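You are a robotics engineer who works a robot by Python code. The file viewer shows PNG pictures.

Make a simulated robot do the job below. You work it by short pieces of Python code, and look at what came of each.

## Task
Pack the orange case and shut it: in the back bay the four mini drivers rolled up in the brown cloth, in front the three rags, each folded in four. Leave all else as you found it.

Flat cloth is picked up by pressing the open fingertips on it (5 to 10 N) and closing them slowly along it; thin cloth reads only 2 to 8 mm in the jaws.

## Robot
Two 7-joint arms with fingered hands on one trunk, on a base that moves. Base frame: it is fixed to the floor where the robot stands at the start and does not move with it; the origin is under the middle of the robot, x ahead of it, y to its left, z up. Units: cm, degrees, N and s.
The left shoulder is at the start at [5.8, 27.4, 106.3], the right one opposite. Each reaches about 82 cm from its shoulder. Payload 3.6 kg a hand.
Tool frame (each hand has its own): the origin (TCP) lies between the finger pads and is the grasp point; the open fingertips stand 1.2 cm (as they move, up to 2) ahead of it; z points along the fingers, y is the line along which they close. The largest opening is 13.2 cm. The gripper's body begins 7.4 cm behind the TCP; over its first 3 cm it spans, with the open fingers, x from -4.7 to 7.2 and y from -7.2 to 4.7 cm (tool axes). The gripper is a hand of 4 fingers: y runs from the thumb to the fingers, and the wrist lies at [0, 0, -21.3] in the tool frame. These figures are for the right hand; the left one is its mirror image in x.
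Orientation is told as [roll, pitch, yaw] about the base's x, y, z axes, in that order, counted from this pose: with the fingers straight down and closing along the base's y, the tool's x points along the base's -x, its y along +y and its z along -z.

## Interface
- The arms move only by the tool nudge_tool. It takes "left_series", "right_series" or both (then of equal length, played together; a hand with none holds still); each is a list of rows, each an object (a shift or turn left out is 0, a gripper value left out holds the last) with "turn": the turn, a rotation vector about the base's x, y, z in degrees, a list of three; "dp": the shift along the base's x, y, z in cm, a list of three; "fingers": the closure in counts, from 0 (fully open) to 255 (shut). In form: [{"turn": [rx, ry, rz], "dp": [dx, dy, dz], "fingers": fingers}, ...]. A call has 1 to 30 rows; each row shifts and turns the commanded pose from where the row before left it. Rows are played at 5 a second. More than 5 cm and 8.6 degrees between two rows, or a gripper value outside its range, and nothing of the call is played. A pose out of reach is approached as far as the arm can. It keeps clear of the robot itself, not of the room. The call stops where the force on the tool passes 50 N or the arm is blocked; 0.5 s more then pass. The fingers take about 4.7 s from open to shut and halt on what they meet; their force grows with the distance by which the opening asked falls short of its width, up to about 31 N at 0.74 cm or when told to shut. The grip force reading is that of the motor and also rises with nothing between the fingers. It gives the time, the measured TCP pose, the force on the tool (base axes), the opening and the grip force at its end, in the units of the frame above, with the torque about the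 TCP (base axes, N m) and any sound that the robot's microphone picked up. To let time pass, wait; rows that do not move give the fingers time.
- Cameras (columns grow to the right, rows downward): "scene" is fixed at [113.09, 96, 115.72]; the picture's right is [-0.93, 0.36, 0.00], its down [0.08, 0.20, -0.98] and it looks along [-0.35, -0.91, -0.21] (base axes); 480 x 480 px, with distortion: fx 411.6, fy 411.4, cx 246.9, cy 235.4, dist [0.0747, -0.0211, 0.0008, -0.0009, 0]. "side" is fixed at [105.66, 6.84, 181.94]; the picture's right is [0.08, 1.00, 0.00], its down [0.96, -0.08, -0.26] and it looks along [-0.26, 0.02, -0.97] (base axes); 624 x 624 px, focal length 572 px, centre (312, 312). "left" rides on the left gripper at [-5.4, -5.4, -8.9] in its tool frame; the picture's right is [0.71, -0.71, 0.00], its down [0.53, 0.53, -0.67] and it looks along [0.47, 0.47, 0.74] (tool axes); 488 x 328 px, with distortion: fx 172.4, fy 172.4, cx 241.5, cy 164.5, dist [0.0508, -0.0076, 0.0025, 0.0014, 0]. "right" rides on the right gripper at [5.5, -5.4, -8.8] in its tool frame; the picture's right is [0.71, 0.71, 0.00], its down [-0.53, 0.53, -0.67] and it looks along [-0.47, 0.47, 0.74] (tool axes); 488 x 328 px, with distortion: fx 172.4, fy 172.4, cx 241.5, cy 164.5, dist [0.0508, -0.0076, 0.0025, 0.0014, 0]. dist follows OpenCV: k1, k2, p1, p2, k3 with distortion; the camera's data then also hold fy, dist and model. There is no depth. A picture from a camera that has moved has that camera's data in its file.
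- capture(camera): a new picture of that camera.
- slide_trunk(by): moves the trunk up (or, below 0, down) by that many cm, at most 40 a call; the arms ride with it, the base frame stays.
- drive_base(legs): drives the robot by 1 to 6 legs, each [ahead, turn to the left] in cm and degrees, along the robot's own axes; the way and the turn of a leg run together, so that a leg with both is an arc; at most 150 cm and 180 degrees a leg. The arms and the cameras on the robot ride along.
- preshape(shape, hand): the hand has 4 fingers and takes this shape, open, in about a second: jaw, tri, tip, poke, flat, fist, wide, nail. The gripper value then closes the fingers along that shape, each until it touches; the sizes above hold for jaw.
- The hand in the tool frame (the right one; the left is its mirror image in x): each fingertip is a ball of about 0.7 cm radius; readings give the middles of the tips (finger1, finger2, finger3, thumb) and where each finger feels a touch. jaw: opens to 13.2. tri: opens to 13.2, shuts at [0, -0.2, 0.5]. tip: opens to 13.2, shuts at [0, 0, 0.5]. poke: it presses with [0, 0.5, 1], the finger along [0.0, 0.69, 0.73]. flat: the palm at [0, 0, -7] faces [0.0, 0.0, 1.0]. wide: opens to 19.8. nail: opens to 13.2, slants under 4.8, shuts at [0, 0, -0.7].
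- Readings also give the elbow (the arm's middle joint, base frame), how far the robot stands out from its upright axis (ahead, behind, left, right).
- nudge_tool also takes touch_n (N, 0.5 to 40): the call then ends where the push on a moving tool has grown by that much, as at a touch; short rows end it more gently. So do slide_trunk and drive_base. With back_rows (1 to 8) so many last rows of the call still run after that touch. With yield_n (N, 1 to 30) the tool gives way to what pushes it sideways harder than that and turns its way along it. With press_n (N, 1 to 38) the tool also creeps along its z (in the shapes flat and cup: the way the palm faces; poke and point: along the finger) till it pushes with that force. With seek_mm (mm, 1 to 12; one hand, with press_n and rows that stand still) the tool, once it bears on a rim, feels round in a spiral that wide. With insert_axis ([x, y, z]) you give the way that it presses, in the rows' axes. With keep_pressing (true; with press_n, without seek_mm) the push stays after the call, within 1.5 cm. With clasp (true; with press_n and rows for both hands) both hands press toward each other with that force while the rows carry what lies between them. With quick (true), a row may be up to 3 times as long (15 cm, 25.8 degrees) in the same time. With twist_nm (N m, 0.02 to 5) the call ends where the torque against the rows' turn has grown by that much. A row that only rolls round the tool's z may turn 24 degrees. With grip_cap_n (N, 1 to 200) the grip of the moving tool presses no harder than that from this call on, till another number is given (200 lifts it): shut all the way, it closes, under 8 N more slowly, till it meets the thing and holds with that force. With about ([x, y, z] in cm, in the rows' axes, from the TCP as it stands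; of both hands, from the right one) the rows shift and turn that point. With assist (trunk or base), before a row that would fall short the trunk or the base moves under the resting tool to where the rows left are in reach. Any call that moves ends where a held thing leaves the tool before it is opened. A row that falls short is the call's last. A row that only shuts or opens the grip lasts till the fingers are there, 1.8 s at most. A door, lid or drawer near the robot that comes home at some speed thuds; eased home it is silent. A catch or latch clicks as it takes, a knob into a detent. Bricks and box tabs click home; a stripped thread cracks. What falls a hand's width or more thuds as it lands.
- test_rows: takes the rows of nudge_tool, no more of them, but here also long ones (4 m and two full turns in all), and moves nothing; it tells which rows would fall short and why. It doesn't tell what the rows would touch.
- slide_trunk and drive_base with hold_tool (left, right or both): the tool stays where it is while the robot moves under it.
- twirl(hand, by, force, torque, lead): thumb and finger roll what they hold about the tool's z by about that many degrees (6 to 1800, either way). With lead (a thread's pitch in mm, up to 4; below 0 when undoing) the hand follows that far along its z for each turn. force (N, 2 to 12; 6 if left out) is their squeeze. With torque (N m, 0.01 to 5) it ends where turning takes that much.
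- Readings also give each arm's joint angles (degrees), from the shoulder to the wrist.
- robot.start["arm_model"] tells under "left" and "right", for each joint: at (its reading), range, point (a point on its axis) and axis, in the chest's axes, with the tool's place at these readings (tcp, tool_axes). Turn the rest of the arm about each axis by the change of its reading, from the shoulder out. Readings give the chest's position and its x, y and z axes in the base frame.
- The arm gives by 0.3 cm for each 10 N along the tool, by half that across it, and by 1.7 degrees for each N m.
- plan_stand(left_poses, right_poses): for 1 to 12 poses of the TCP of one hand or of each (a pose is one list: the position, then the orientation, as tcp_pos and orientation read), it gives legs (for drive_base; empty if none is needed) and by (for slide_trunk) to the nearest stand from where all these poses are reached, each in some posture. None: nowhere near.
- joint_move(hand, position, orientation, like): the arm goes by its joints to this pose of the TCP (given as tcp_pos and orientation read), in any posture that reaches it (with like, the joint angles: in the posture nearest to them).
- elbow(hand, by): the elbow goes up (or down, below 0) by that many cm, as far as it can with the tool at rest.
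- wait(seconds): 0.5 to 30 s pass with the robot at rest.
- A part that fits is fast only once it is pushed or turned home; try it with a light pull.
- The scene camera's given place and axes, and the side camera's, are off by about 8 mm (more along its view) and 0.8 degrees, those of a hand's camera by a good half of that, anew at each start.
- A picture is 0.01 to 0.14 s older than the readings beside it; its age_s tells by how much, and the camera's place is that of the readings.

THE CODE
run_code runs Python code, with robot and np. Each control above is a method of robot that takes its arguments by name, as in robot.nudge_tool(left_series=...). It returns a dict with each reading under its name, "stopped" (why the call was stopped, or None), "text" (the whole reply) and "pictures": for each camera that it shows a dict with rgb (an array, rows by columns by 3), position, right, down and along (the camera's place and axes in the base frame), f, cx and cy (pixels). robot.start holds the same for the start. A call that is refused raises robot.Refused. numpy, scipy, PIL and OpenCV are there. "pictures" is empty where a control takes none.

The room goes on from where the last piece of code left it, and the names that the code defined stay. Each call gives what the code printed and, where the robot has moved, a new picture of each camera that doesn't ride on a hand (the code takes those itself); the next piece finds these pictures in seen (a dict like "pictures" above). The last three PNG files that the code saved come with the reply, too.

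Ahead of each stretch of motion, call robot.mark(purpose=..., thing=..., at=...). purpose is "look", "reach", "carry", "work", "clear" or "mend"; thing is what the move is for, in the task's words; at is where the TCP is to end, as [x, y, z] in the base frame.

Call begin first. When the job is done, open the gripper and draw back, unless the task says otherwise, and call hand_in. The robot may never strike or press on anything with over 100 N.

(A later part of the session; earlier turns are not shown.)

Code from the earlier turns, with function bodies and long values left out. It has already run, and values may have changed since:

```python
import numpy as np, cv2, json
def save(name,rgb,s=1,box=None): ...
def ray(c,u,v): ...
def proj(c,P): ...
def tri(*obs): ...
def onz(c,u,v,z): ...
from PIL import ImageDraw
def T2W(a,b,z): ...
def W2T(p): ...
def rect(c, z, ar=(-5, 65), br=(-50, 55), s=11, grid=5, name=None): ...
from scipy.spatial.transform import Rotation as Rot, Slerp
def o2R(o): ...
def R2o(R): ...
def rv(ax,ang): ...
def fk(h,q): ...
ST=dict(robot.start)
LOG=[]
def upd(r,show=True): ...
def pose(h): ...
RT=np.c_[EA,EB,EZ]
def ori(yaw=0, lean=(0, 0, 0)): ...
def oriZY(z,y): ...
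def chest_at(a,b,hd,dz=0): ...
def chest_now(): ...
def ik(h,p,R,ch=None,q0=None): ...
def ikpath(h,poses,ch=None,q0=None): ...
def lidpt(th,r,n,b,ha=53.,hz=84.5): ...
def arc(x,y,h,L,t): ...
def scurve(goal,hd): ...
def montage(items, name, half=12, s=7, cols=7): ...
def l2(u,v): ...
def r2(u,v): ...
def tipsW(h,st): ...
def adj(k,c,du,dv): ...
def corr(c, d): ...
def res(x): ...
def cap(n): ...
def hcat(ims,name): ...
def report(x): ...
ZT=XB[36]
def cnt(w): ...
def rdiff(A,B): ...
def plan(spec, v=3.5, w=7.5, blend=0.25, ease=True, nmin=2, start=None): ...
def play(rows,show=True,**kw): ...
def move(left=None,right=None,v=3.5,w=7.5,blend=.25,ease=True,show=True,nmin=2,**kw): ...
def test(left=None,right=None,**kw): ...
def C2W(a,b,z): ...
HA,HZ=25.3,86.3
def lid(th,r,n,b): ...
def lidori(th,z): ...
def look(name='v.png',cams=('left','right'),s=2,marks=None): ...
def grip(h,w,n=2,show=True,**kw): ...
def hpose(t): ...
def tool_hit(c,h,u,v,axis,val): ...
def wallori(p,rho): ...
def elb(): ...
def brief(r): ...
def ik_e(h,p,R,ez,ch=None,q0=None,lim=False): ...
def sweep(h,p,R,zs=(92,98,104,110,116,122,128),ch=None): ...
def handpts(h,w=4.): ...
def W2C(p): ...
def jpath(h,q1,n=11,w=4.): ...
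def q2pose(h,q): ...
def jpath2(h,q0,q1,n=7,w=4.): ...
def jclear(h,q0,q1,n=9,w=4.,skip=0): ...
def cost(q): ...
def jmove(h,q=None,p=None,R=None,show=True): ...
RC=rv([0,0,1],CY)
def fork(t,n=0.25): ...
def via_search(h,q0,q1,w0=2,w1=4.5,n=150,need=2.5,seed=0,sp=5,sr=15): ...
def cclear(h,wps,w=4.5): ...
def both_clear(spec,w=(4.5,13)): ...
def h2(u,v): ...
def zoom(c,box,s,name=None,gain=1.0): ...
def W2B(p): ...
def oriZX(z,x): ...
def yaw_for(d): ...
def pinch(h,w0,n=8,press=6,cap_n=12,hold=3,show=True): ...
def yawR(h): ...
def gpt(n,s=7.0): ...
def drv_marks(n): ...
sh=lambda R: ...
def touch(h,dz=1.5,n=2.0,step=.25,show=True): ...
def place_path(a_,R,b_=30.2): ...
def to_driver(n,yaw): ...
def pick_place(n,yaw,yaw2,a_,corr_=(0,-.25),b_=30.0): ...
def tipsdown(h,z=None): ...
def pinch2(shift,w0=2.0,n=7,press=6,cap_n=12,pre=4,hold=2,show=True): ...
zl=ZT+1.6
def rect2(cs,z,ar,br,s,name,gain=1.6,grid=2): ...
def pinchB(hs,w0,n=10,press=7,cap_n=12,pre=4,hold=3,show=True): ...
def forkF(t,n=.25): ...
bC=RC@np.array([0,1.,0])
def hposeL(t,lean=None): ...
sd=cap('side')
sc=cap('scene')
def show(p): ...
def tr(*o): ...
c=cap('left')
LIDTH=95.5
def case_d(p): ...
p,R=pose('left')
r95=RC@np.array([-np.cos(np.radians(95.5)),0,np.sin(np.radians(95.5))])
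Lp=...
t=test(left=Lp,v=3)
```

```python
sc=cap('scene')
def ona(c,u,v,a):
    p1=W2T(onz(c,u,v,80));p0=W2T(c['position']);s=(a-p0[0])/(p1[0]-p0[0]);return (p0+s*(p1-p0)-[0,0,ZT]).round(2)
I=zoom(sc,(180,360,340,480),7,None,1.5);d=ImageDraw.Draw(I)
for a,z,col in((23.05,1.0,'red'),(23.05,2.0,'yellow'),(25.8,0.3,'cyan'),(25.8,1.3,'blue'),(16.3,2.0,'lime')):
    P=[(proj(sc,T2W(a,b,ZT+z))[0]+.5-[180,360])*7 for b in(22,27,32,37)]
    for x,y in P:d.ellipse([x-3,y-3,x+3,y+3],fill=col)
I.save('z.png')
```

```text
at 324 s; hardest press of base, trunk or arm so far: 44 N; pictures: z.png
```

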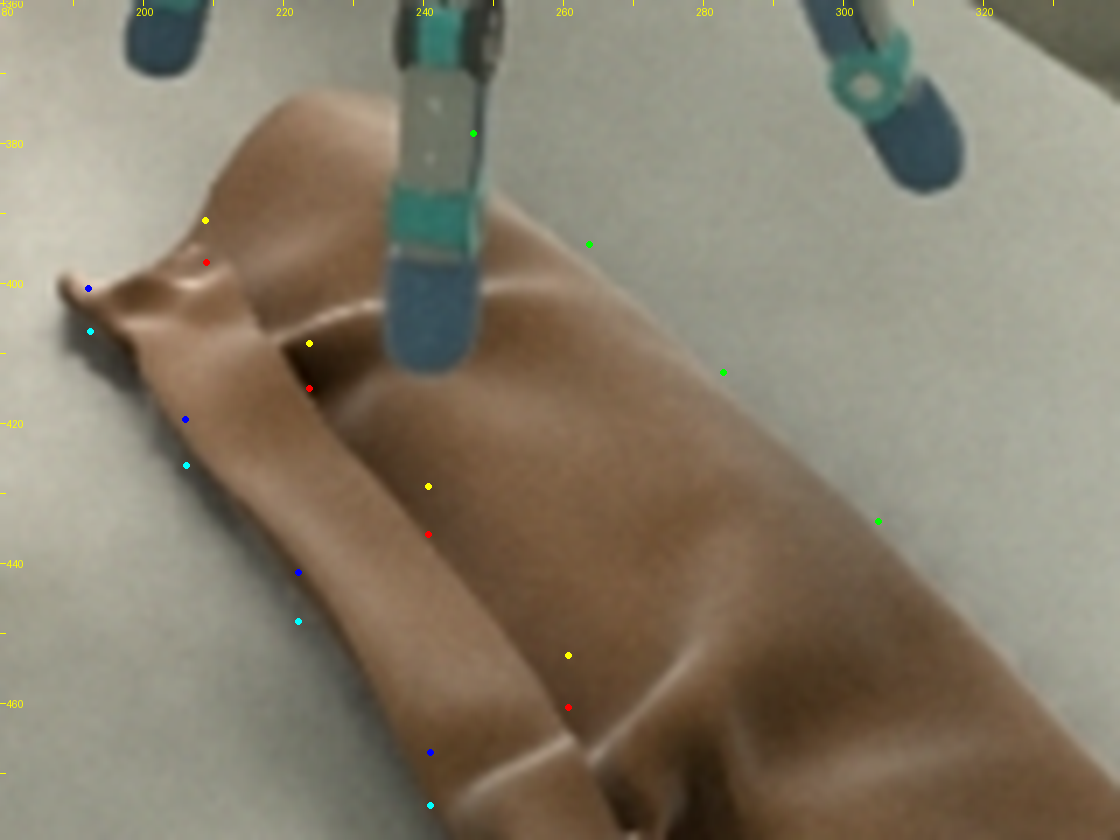

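```python
Rs=ori(135,(0,17,0));print('z',(RT.T@Rs[:,2]).round(2))
def far(a,z,b=31.0): return T2W(a-4.76,b,ZT+.45+z+2.03)
Lp=[(far(22.3,3.6),Rs),(far(22.55,1.0),Rs)]
Lq=[(far(25,1.0),Rs),(far(28.8,1.05),Rs),(far(29.3,3.0),Rs),(T2W(20.5,32,zl+3.6),ori(135),10.2)]
t=test(left=Lp+Lq,v=1.5)
if 'every row' in t['text']:
    robot.mark(purpose='work',thing='brown cloth',at=Lq[1][0].tolist())
    r=move(left=Lp[:1],v=2.5,w=6)
    r=move(left=Lp[1:],v=1.0,touch_n=3)
    print([W2T(p).round(1) for p in tipsW('left',ST)])
    c1=cap('left')
    if not r['stopped']:
        r=move(left=Lq,v=1.2,w=6)
    cs=look('v.png',('left',),2);zoom(c1,(0,0,488,328),2,'z.png',1.3)
    rect2([cs['left'],cap('side')],ZT+1.0,(10,34),(14,48),24,'r.png',1.6)
```

```text
z [-0.29 -0.   -0.96]
16 rows: every row is in reach
left fingertips at the last pose, as now bent (base frame): [[88.4, 53.6, 82.3], [90.0, 43.5, 82.4], [100.2, 45.0, 82.5], [98.5, 55.3, 82.4]]
t=326.4 stopped=None
 l: T[17.53, 31.02, 83.89] o[12.4, -12.0, 142.8] F[0.3, -0.2, 0.4] open 13.2 g 0.1 q[88, 84, -117, 128, -82, 57, 112]
 r: T[16.97, -15.08, 101.04] o[0.0, -0.1, -56.1] F[0.2, 0.2, 0.2] open 2.19 g 0.1 q[89, 43, -67, 110, 97, -94, 45]
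elbows [ 16.4  52.3 122.7] [  4.  -40.8 120.1]
t=328.5 stopped=None
 l: T[17.82, 31.06, 81.28] o[11.9, -12.2, 143.0] F[0.6, -0.2, 0.8] open 13.2 g 0.0 q[84, 80, -118, 125, -85, 54, 112]
 r: T[16.98, -15.09, 101.04] o[0.0, -0.1, -56.1] F[0.3, 0.2, 0.1] open 2.19 g 0.0 q[89, 43, -67, 110, 97, -94, 45]
elbows [ 17.5  51.4 121.3] [  4.  -40.8 120.1]
[array([12.7, 36.1, 82.2]), array([12.8, 25.8, 82.3]), array([22.6, 25.9, 79.2]), array([22.6, 36.1, 79.3])]
t=331.6 stopped=None
 l: T[20.41, 31.93, 83.08] o[0.4, 0.3, 143.9] F[0.3, -0.1, 0.4] open 9.96 g 0.0 q[87, 88, -118, 135, -108, 52, 127]
 r: T[16.96, -15.08, 101.05] o[0.0, -0.1, -56.1] F[0.3, 0.1, 0.2] open 2.19 g 0.0 q[89, 43, -67, 110, 97, -94, 45]
elbows [ 14.7  53.9 122.8] [  4.1 -40.8 120. ]
at 332 s; hardest press of base, trunk or arm so far: 44 N; pictures: scene, side, v.png, z.png, r.png
```

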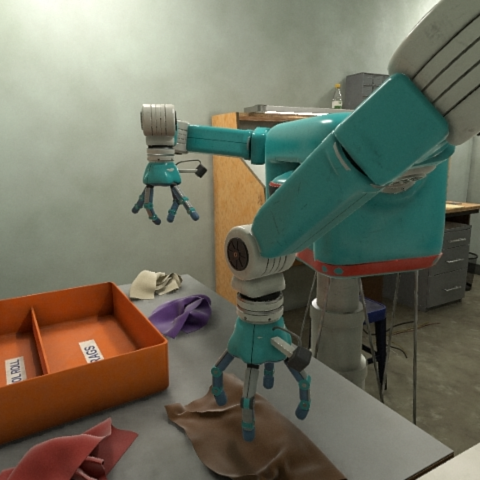

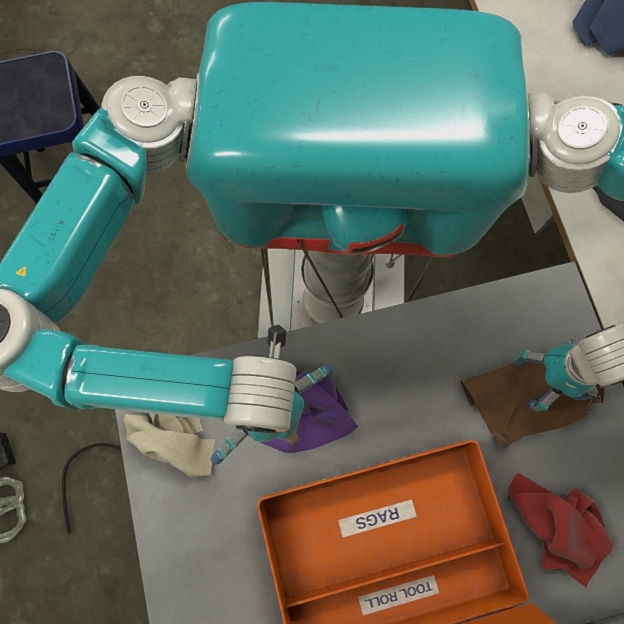

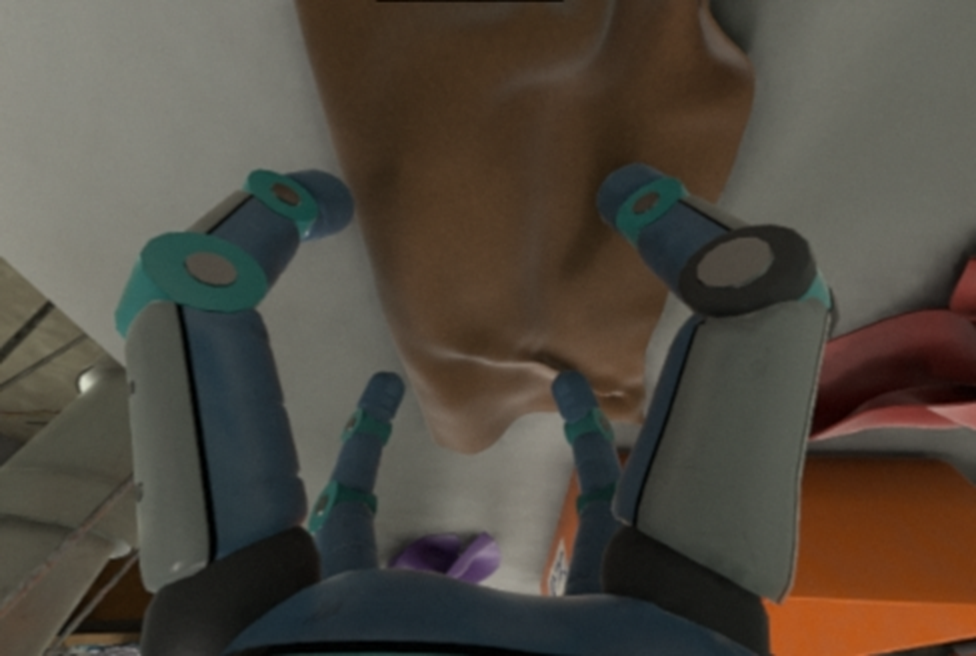

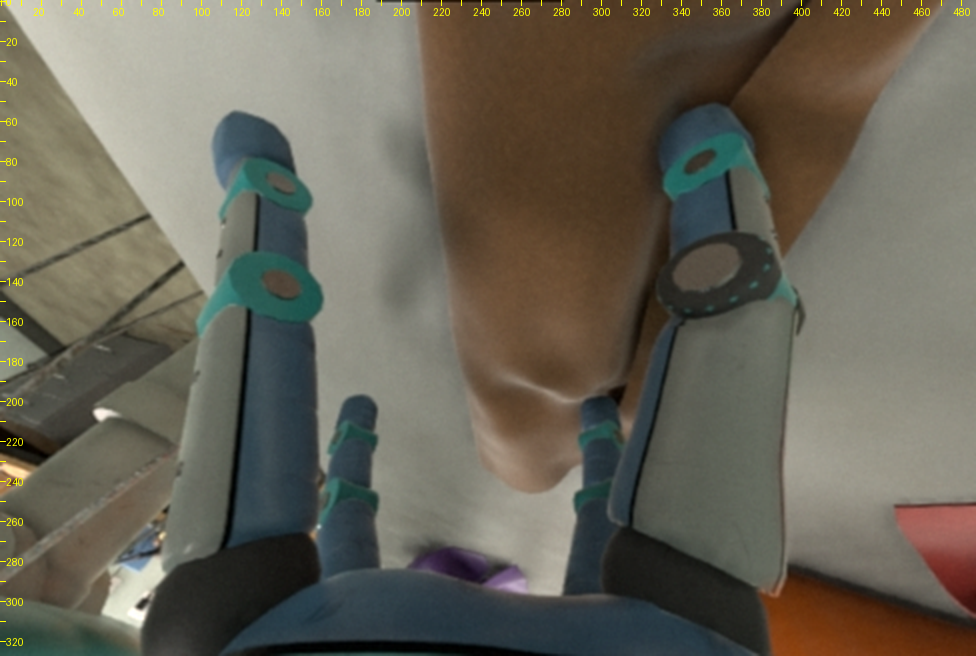

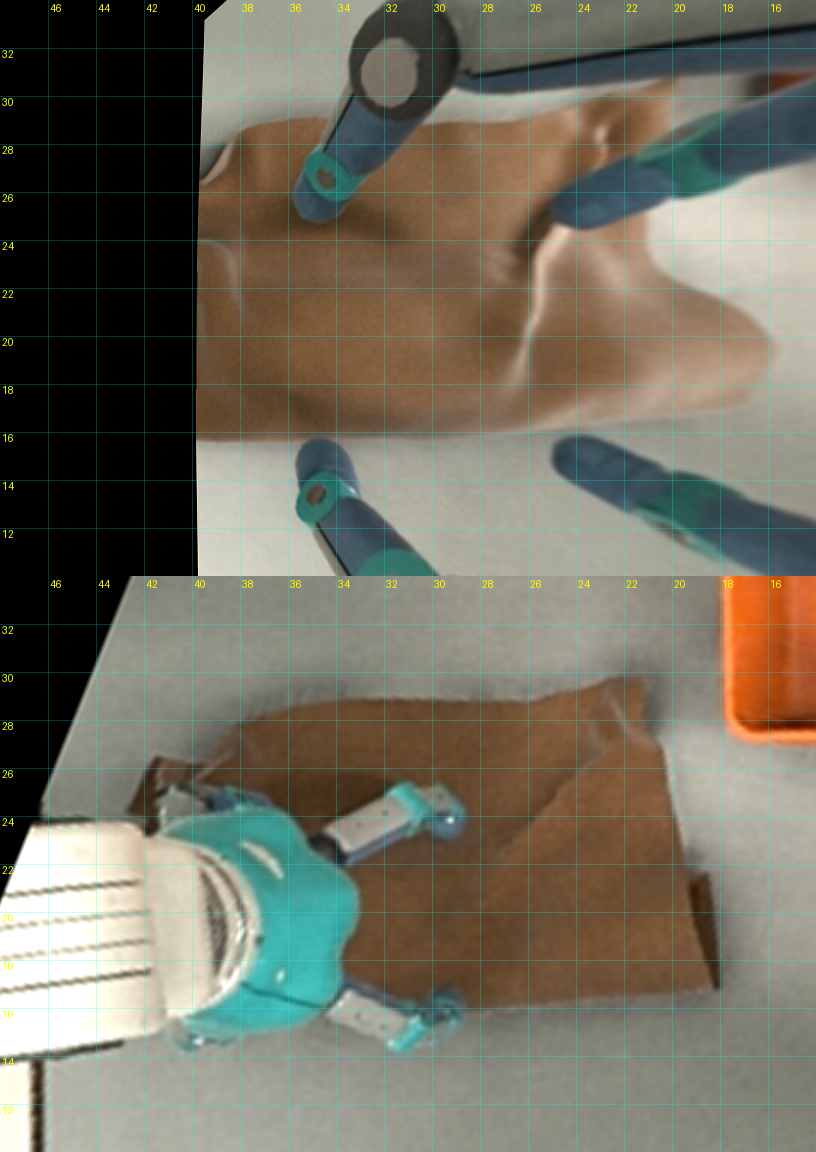

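```python
robot.mark(purpose='reach',thing='tool roll (drivers in the brown cloth)',at=T2W(19.15,32,zl).tolist())
r=move(left=[(T2W(19.15,32,zl+2.4),ori(135)),(T2W(19.15,32,zl+.45),ori(135))],v=1.2)
touch('left',0.6,1.5,step=.15)
print([W2T(p).round(1) for p in tipsW('left',ST)])
rows=[{'dp':[0,0,.05] if k<2 else [0,0,0],'fingers':cnt(10.2-(10.2-3.6)*(k+1)/14)} for k in range(14)]+[{'dp':[0,0,0]}]*2
r=upd(robot.nudge_tool(left_series=rows,grip_cap_n=10))
print([W2T(p).round(1) for p in tipsW('left',ST)],r.get('left_touch'))
cs=look('v.png',('left',),2);zoom(cap('scene'),(150,330,380,480),5,'sc.png',1.4)
```

```text
t=333.3 stopped=None
 l: T[19.22, 32.03, 79.91] o[-0.1, 0.1, 143.9] F[0.0, -0.2, 0.4] open 10.1 g 0.1 q[82, 84, -121, 134, -116, 49, 134]
 r: T[16.96, -15.08, 101.06] o[0.0, -0.1, -56.1] F[0.3, 0.1, 0.1] open 2.19 g 0.1 q[89, 43, -67, 110, 97, -94, 45]
elbows [ 16.1  53.  121.1] [  4.1 -40.8 120. ]
t=334.8 stopped=stopped in row 4 (left hand): the force on the tool changed by as much as was asked; the commanded pose now lies on the row's line, as far along as the tool got
 l: T[19.23, 32.0, 79.43] o[-0.1, 0.2, 143.9] F[0.2, -0.2, 0.8] open 10.14 g 0.0 q[82, 83, -120, 133, -117, 49, 134]
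 r: T[16.97, -15.08, 101.05] o[0.0, -0.1, -56.1] F[0.3, 0.2, 0.1] open 2.19 g 0.1 q[89, 43, -67, 110, 97, -94, 45]
  stopped in row 4 (left hand): the force on the tool changed by as much as was asked; the commanded pose now lies on the row's line, as far along as the tool got
elbows [ 16.3  52.9 120.8] [  4.1 -40.8 120. ]
[array([15.1, 36.1, 78.9]), array([15.2, 28. , 78.9]), array([23.3, 27.9, 78.9]), array([23.4, 36. , 78.9])]
t=340.2 stopped=None
 l: T[19.19, 31.97, 79.94] o[-0.3, 0.0, 143.9] F[-0.3, 0.3, 12.0] open 3.98 g 7.2 q[82, 84, -120, 134, -116, 50, 134]
 r: T[16.9, -15.1, 101.05] o[0.1, 0.0, -56.1] F[0.3, 0.0, 0.2] open 2.19 g 0.0 q[89, 43, -67, 110, 97, -94, 45]
  left_mean force: [0.16, -0.07, 4.28]
  left_touch: [[-2.47, -0.32, 0.67], None, None, None]
  right_mean force: [0.28, 0.05, 0.1]
elbows [ 16.2  52.9 121.1] [  4.1 -40.8 120. ]
[array([17.1, 34. , 79.5]), array([18.1, 30.9, 79.7]), array([20.5, 30.7, 79.7]), array([21.1, 33.8, 79.5])] [[-2.47, -0.32, 0.67], None, None, None]
at 342 s; hardest press of base, trunk or arm so far: 44 N; pictures: scene, side, v.png, sc.png
```

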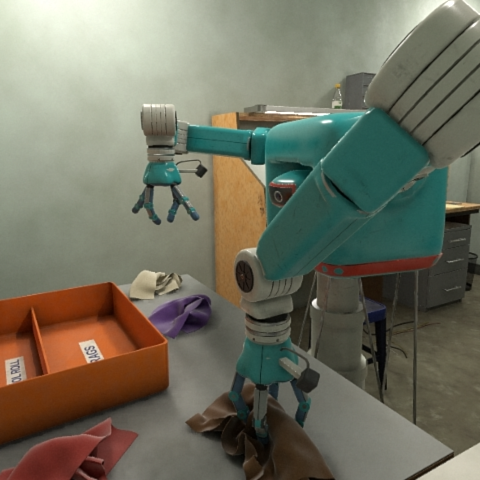

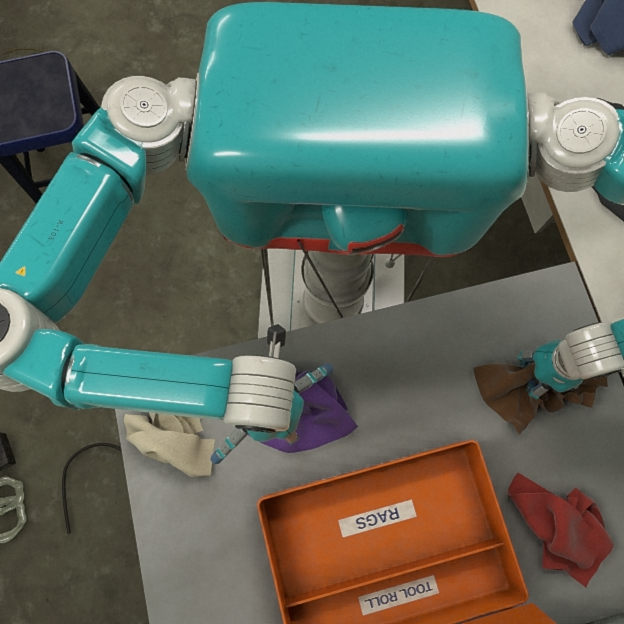

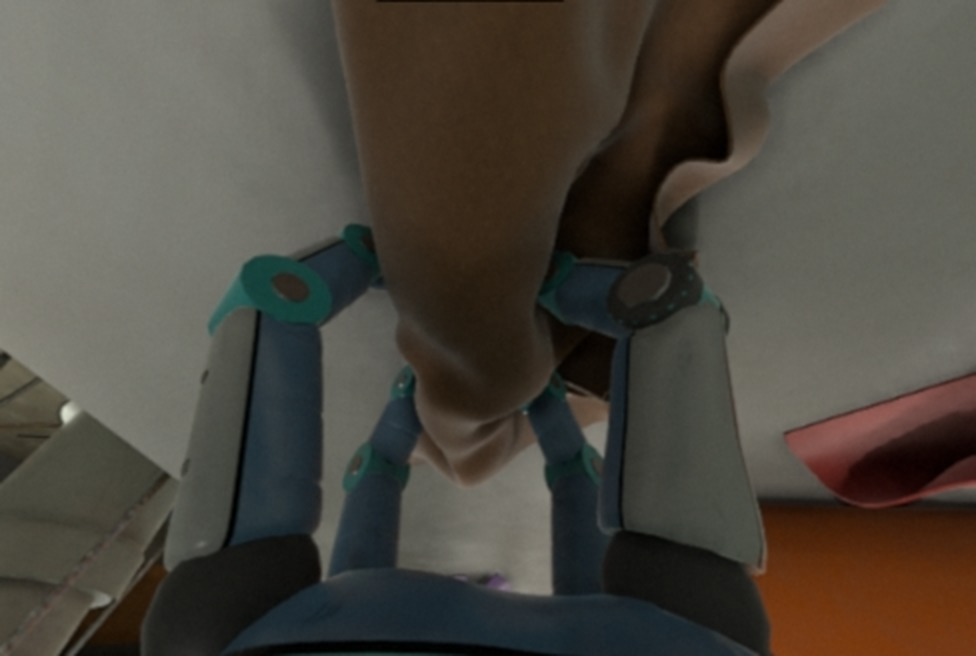

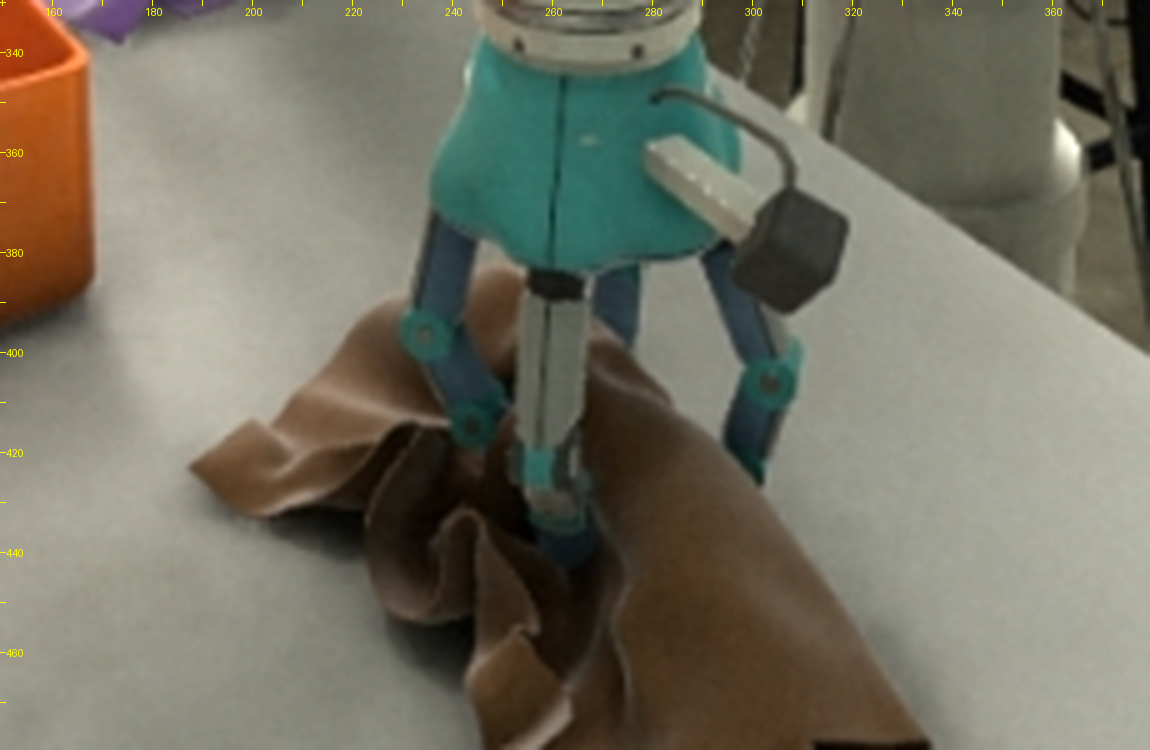

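```python
robot.mark(purpose='carry',thing='tool roll (drivers in the brown cloth)',at=C2W(20.4,3.7,82.8).tolist())
Lp=[(T2W(19.6,32,zl+4),ori(135)),(T2W(22.5,29,zl+15),ori(135))]
r=move(left=Lp,v=2.0)
print([W2T(p).round(1) for p in tipsW('left',ST)],r.get('left_touch'))
cs=look('v.png',('left','right'),2);zoom(cap('scene'),(150,250,380,460),5,'sc.png',1.4)
zoom(cap('side'),(440,320,624,460),5,'z.png',1.4)
```

```text
t=344.3 stopped=stopped in row 6 (left hand): the held thing left the tool; the commanded pose is now the measured one
 l: T[20.9, 30.68, 87.93] o[-0.2, -0.3, 144.2] F[0.1, -0.2, 0.6] open 3.47 g 0.1 q[93, 90, -114, 137, -99, 59, 125]
 r: T[16.96, -15.08, 101.06] o[0.0, -0.1, -56.1] F[0.4, 0.0, 0.2] open 2.19 g 0.0 q[89, 43, -67, 110, 97, -94, 45]
  stopped in row 6 (left hand): the held thing left the tool; the commanded pose is now the measured one
elbows [ 13.7  54.1 124.7] [  4.1 -40.8 120. ]
[array([19.2, 32.4, 87.4]), array([19.2, 29.1, 87.4]), array([22.6, 29. , 87.3]), array([22.7, 32.4, 87.5])] None
at 344 s; hardest press of base, trunk or arm so far: 44 N; pictures: scene, side, v.png, sc.png, z.png
```

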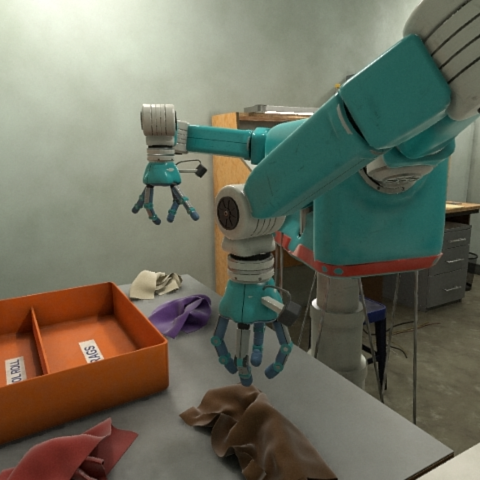

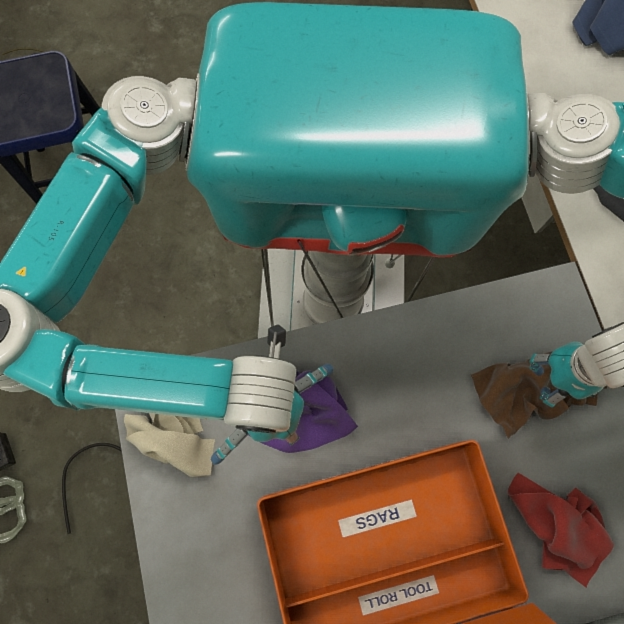

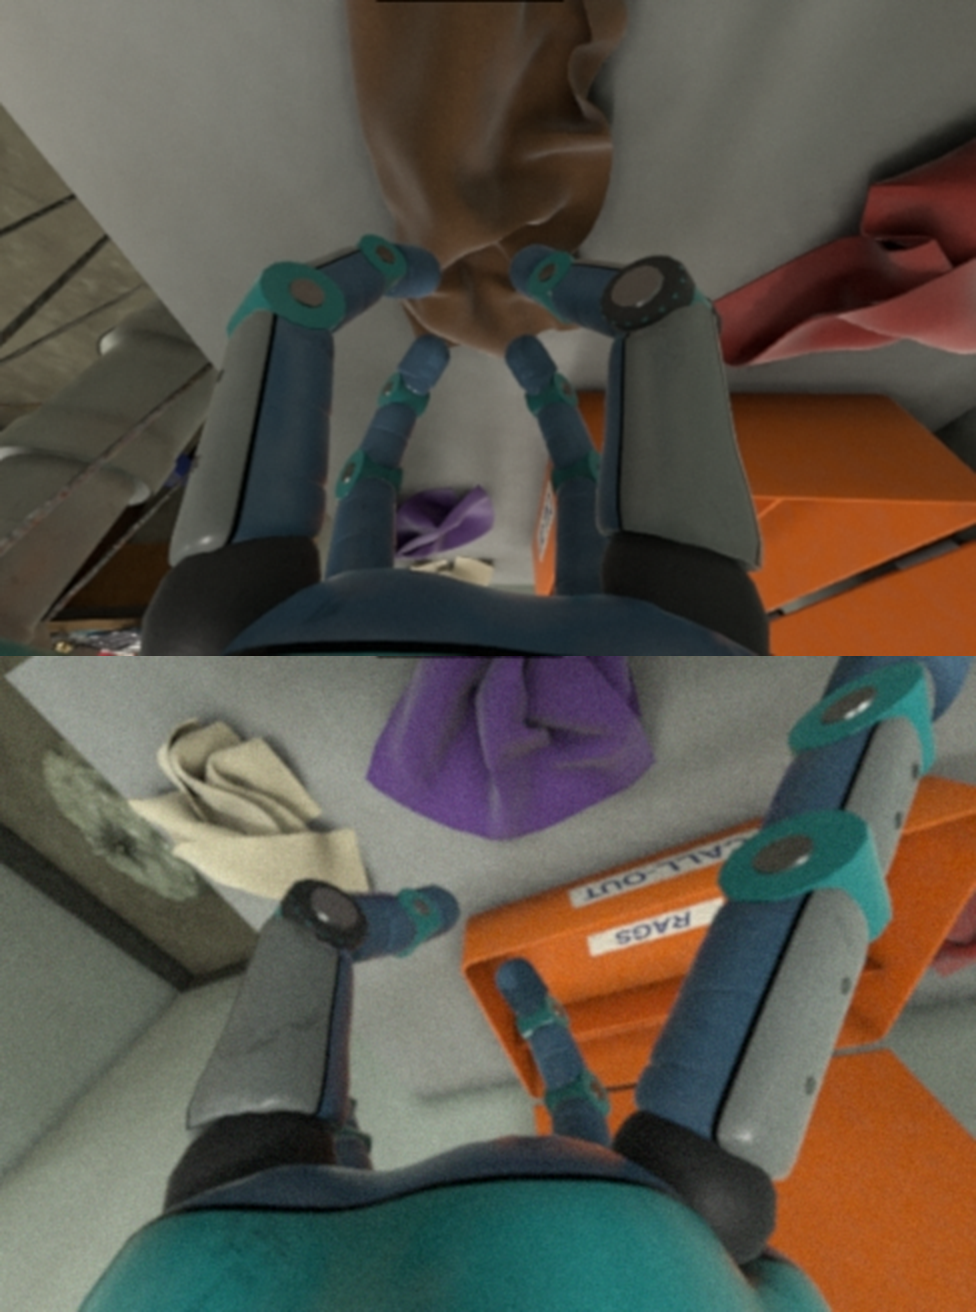

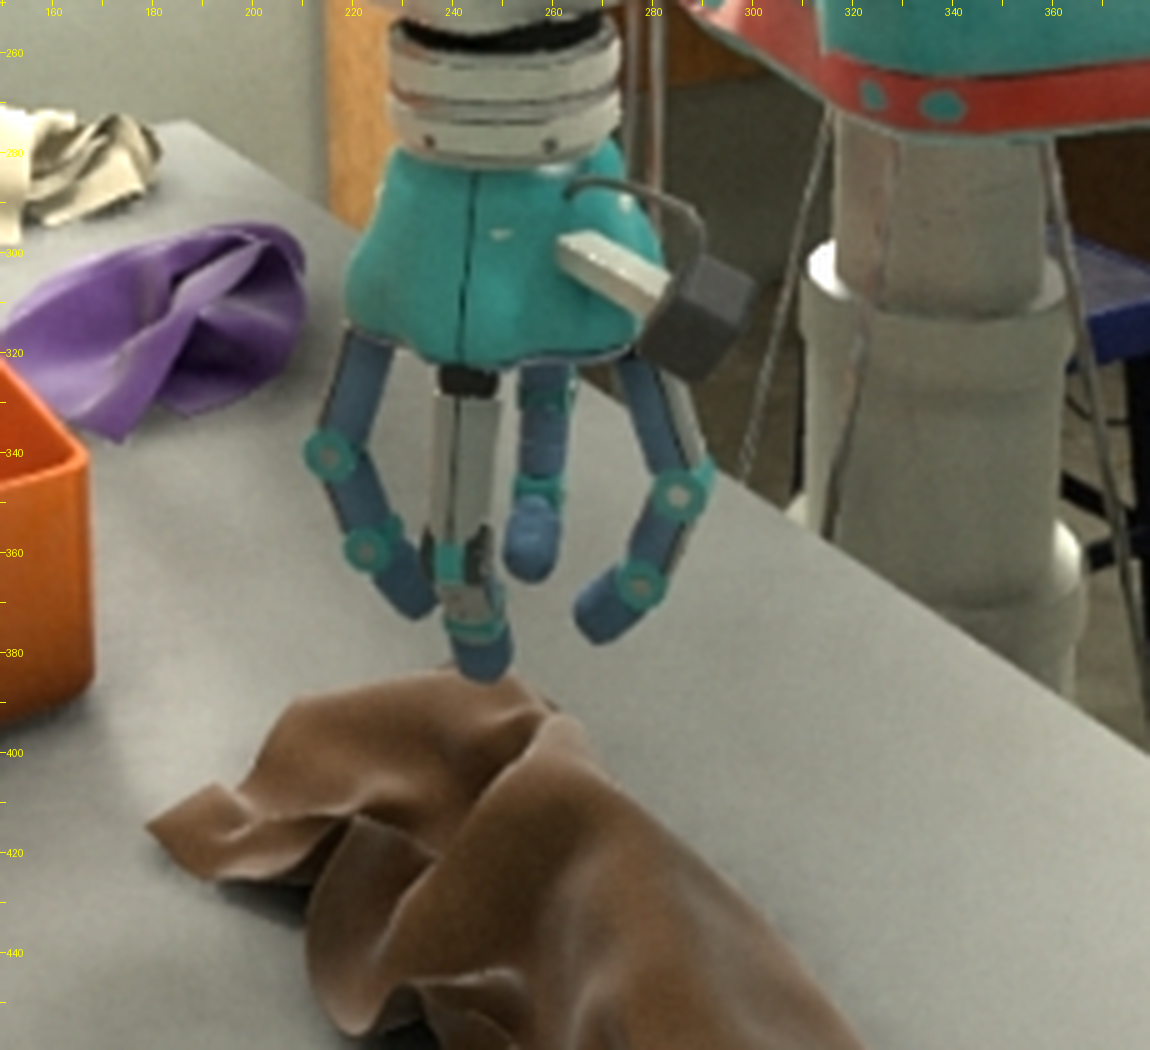

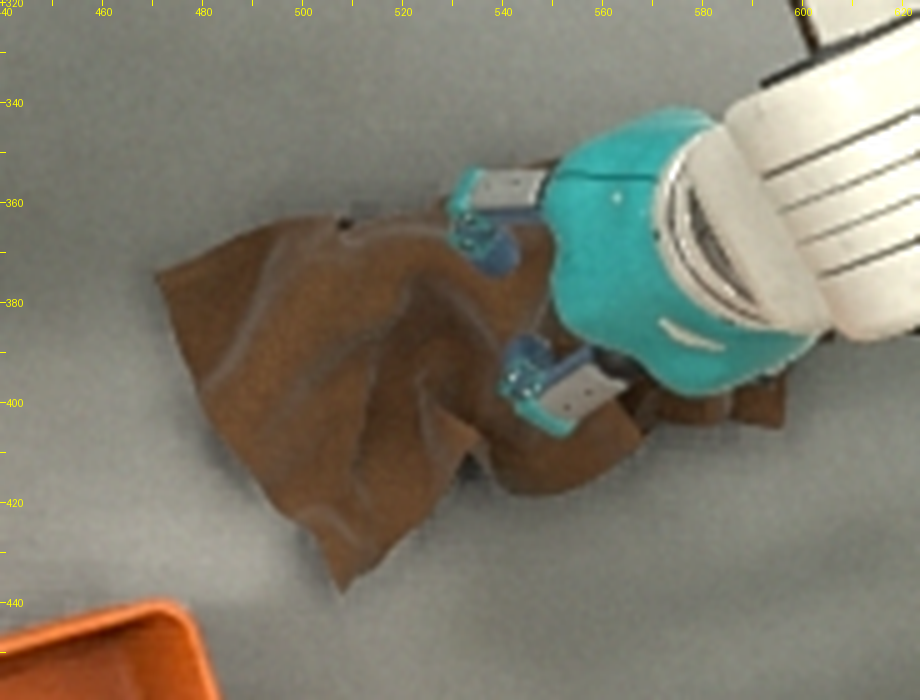

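```python
rect2([cs['left'],cap('side')],ZT+1.2,(10,34),(14,48),24,'r.png',1.8)
zoom(cap('scene'),(160,360,360,480),6,'sc.png',1.6)
print(LOG[-1].get('text','')[:1500])
```

```text
time: 344.3
left_tcp_pos: [94.78, 48.1, 87.93]
left_orientation: [-0.2, -0.3, 144.2]
left_force: [0.1, -0.2, 0.6]
left_wrist_torque: [0.06, 0.0, 0.02]
left_opening: 3.47
left_grasp_force: 0.1
left_shape: jaw
left_fingertips: [[-2.45, -0.02, 0.5], [-0.05, 2.34, 0.54], [2.39, -0.05, 0.58], [0.08, -2.51, 0.48]]
left_joint angles: [93.1, 90.4, -114.1, 137.2, -98.9, 59.2, 125.1]
left_elbow: [84.0, 70.12, 124.68]
right_tcp_pos: [98.13, 2.29, 101.06]
right_orientation: [0.0, -0.1, -56.1]
right_force: [0.4, 0.0, 0.2]
right_wrist_torque: [0.0, 0.06, 0.01]
right_opening: 2.19
right_grasp_force: 0.0
right_shape: tip
right_fingertips: [[9.65, 0.0, -0.89], [0.07, 1.86, 0.43], [-9.5, 0.03, -0.77], [-0.02, -1.83, 0.54]]
right_joint angles: [89.2, 43.3, -67.0, 110.4, 97.2, -94.2, 44.6]
right_elbow: [89.49, -25.19, 119.99]
left joints allow a turn about the tool's z of: [300.0, -40.0]
trunk travel left (down, up): [-42.6, 25.0]
robot x, y, heading: [60.47, 16.81, -6.9]
stands out: [46.0, 26.0, 63.0, 44.0]
chest position: [61.27, 16.97, 114.88]
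chest axes: [[0.9915, -0.1265, -0.0291], [0.1265, 0.992, 0.0001], [0.0288, -0.0038, 0.9996]]
hardest press of base, trunk or arm so far: 44 N
stops so far: 1
stopped in row 6 (left hand): the held thing left the tool; the commanded pose is now the measured one
at 344 s; hardest press of base, trunk or arm so far: 44 N; pictures: r.png, sc.png
```

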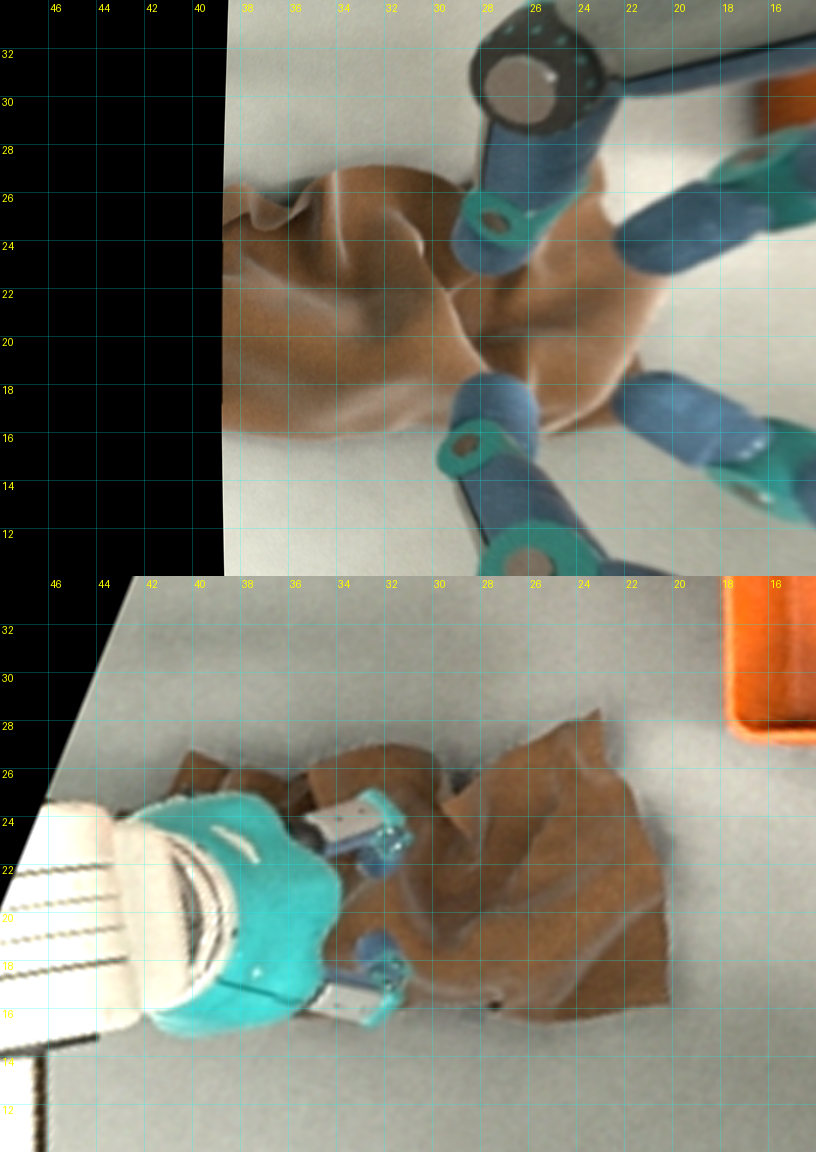

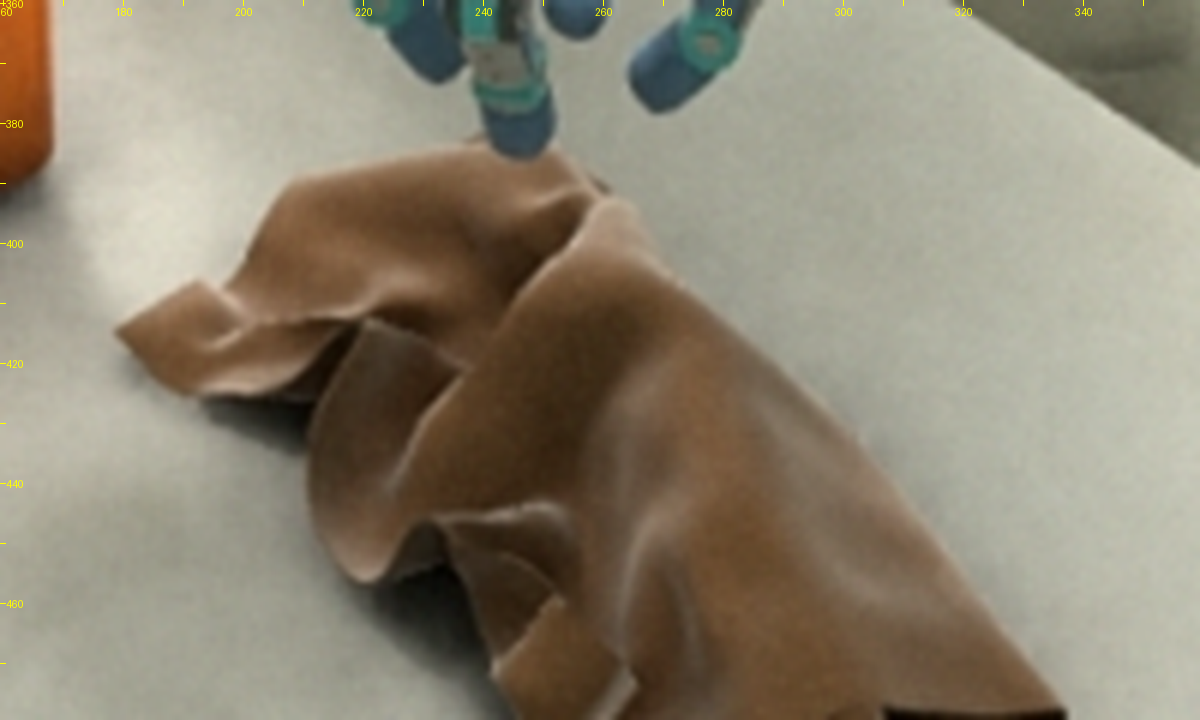

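```python
robot.mark(purpose='mend',thing='tool roll (drivers in the brown cloth)',at=T2W(19.3,31.5,zl).tolist())
r=upd(robot.preshape(shape='tip',hand='left'))
Lp=[(T2W(19.6,31.4,zl+5.5),ori(100),7.8),(T2W(19.3,31.5,zl+3.2),ori(90))]
t=test(left=Lp+[(T2W(19.3,31.5,zl),ori(90))])
r=move(left=Lp,v=1.5,w=6)
print([W2T(p).round(1) for p in tipsW('left',ST)])
cs=look('v.png',('left',),2,tipsdown('left',ZT+1.0));rect2([cs['left'],cap('side')],ZT+1.2,(10,34),(14,48),24,'r.png',1.8)
zoom(cap('scene'),(160,340,360,480),6,'sc.png',1.6)
```

```text
t=345.2 stopped=None
 l: T[20.89, 30.71, 87.88] o[-0.2, -0.3, 144.2] F[0.2, -0.2, 0.6] open 12.6 g 0.0 q[93, 90, -114, 137, -99, 59, 125]
 r: T[16.97, -15.07, 101.05] o[0.0, -0.1, -56.1] F[0.4, 0.0, 0.2] open 2.19 g 0.0 q[89, 43, -67, 110, 97, -94, 45]
elbows [ 13.7  54.1 124.6] [  4.1 -40.8 120. ]
9 rows: every row is in reach
left fingertips at the last pose, as now bent (base frame): [[91.7, 57.4, 79.8], [86.1, 47.5, 78.9], [94.5, 39.9, 79.8], [100.0, 49.7, 78.9]]
t=348.3 stopped=None
 l: T[19.36, 31.43, 82.79] o[0.0, 0.0, 99.2] F[0.4, -0.1, 0.6] open 7.82 g 0.0 q[87, 87, -119, 136, -111, 52, 87]
 r: T[16.97, -15.08, 101.05] o[0.0, -0.1, -56.1] F[0.4, 0.2, 0.1] open 2.19 g 0.1 q[89, 43, -67, 110, 97, -94, 45]
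elbows [ 15.2  53.5 122.6] [  4.1 -40.8 120. ]
[array([19.2, 40.9, 83.6]), array([14.8, 31.4, 82.2]), array([19.4, 22.1, 83.4]), array([24. , 31.4, 82.2])]
at 348 s; hardest press of base, trunk or arm so far: 44 N; pictures: scene, side, v.png, r.png, sc.png
```

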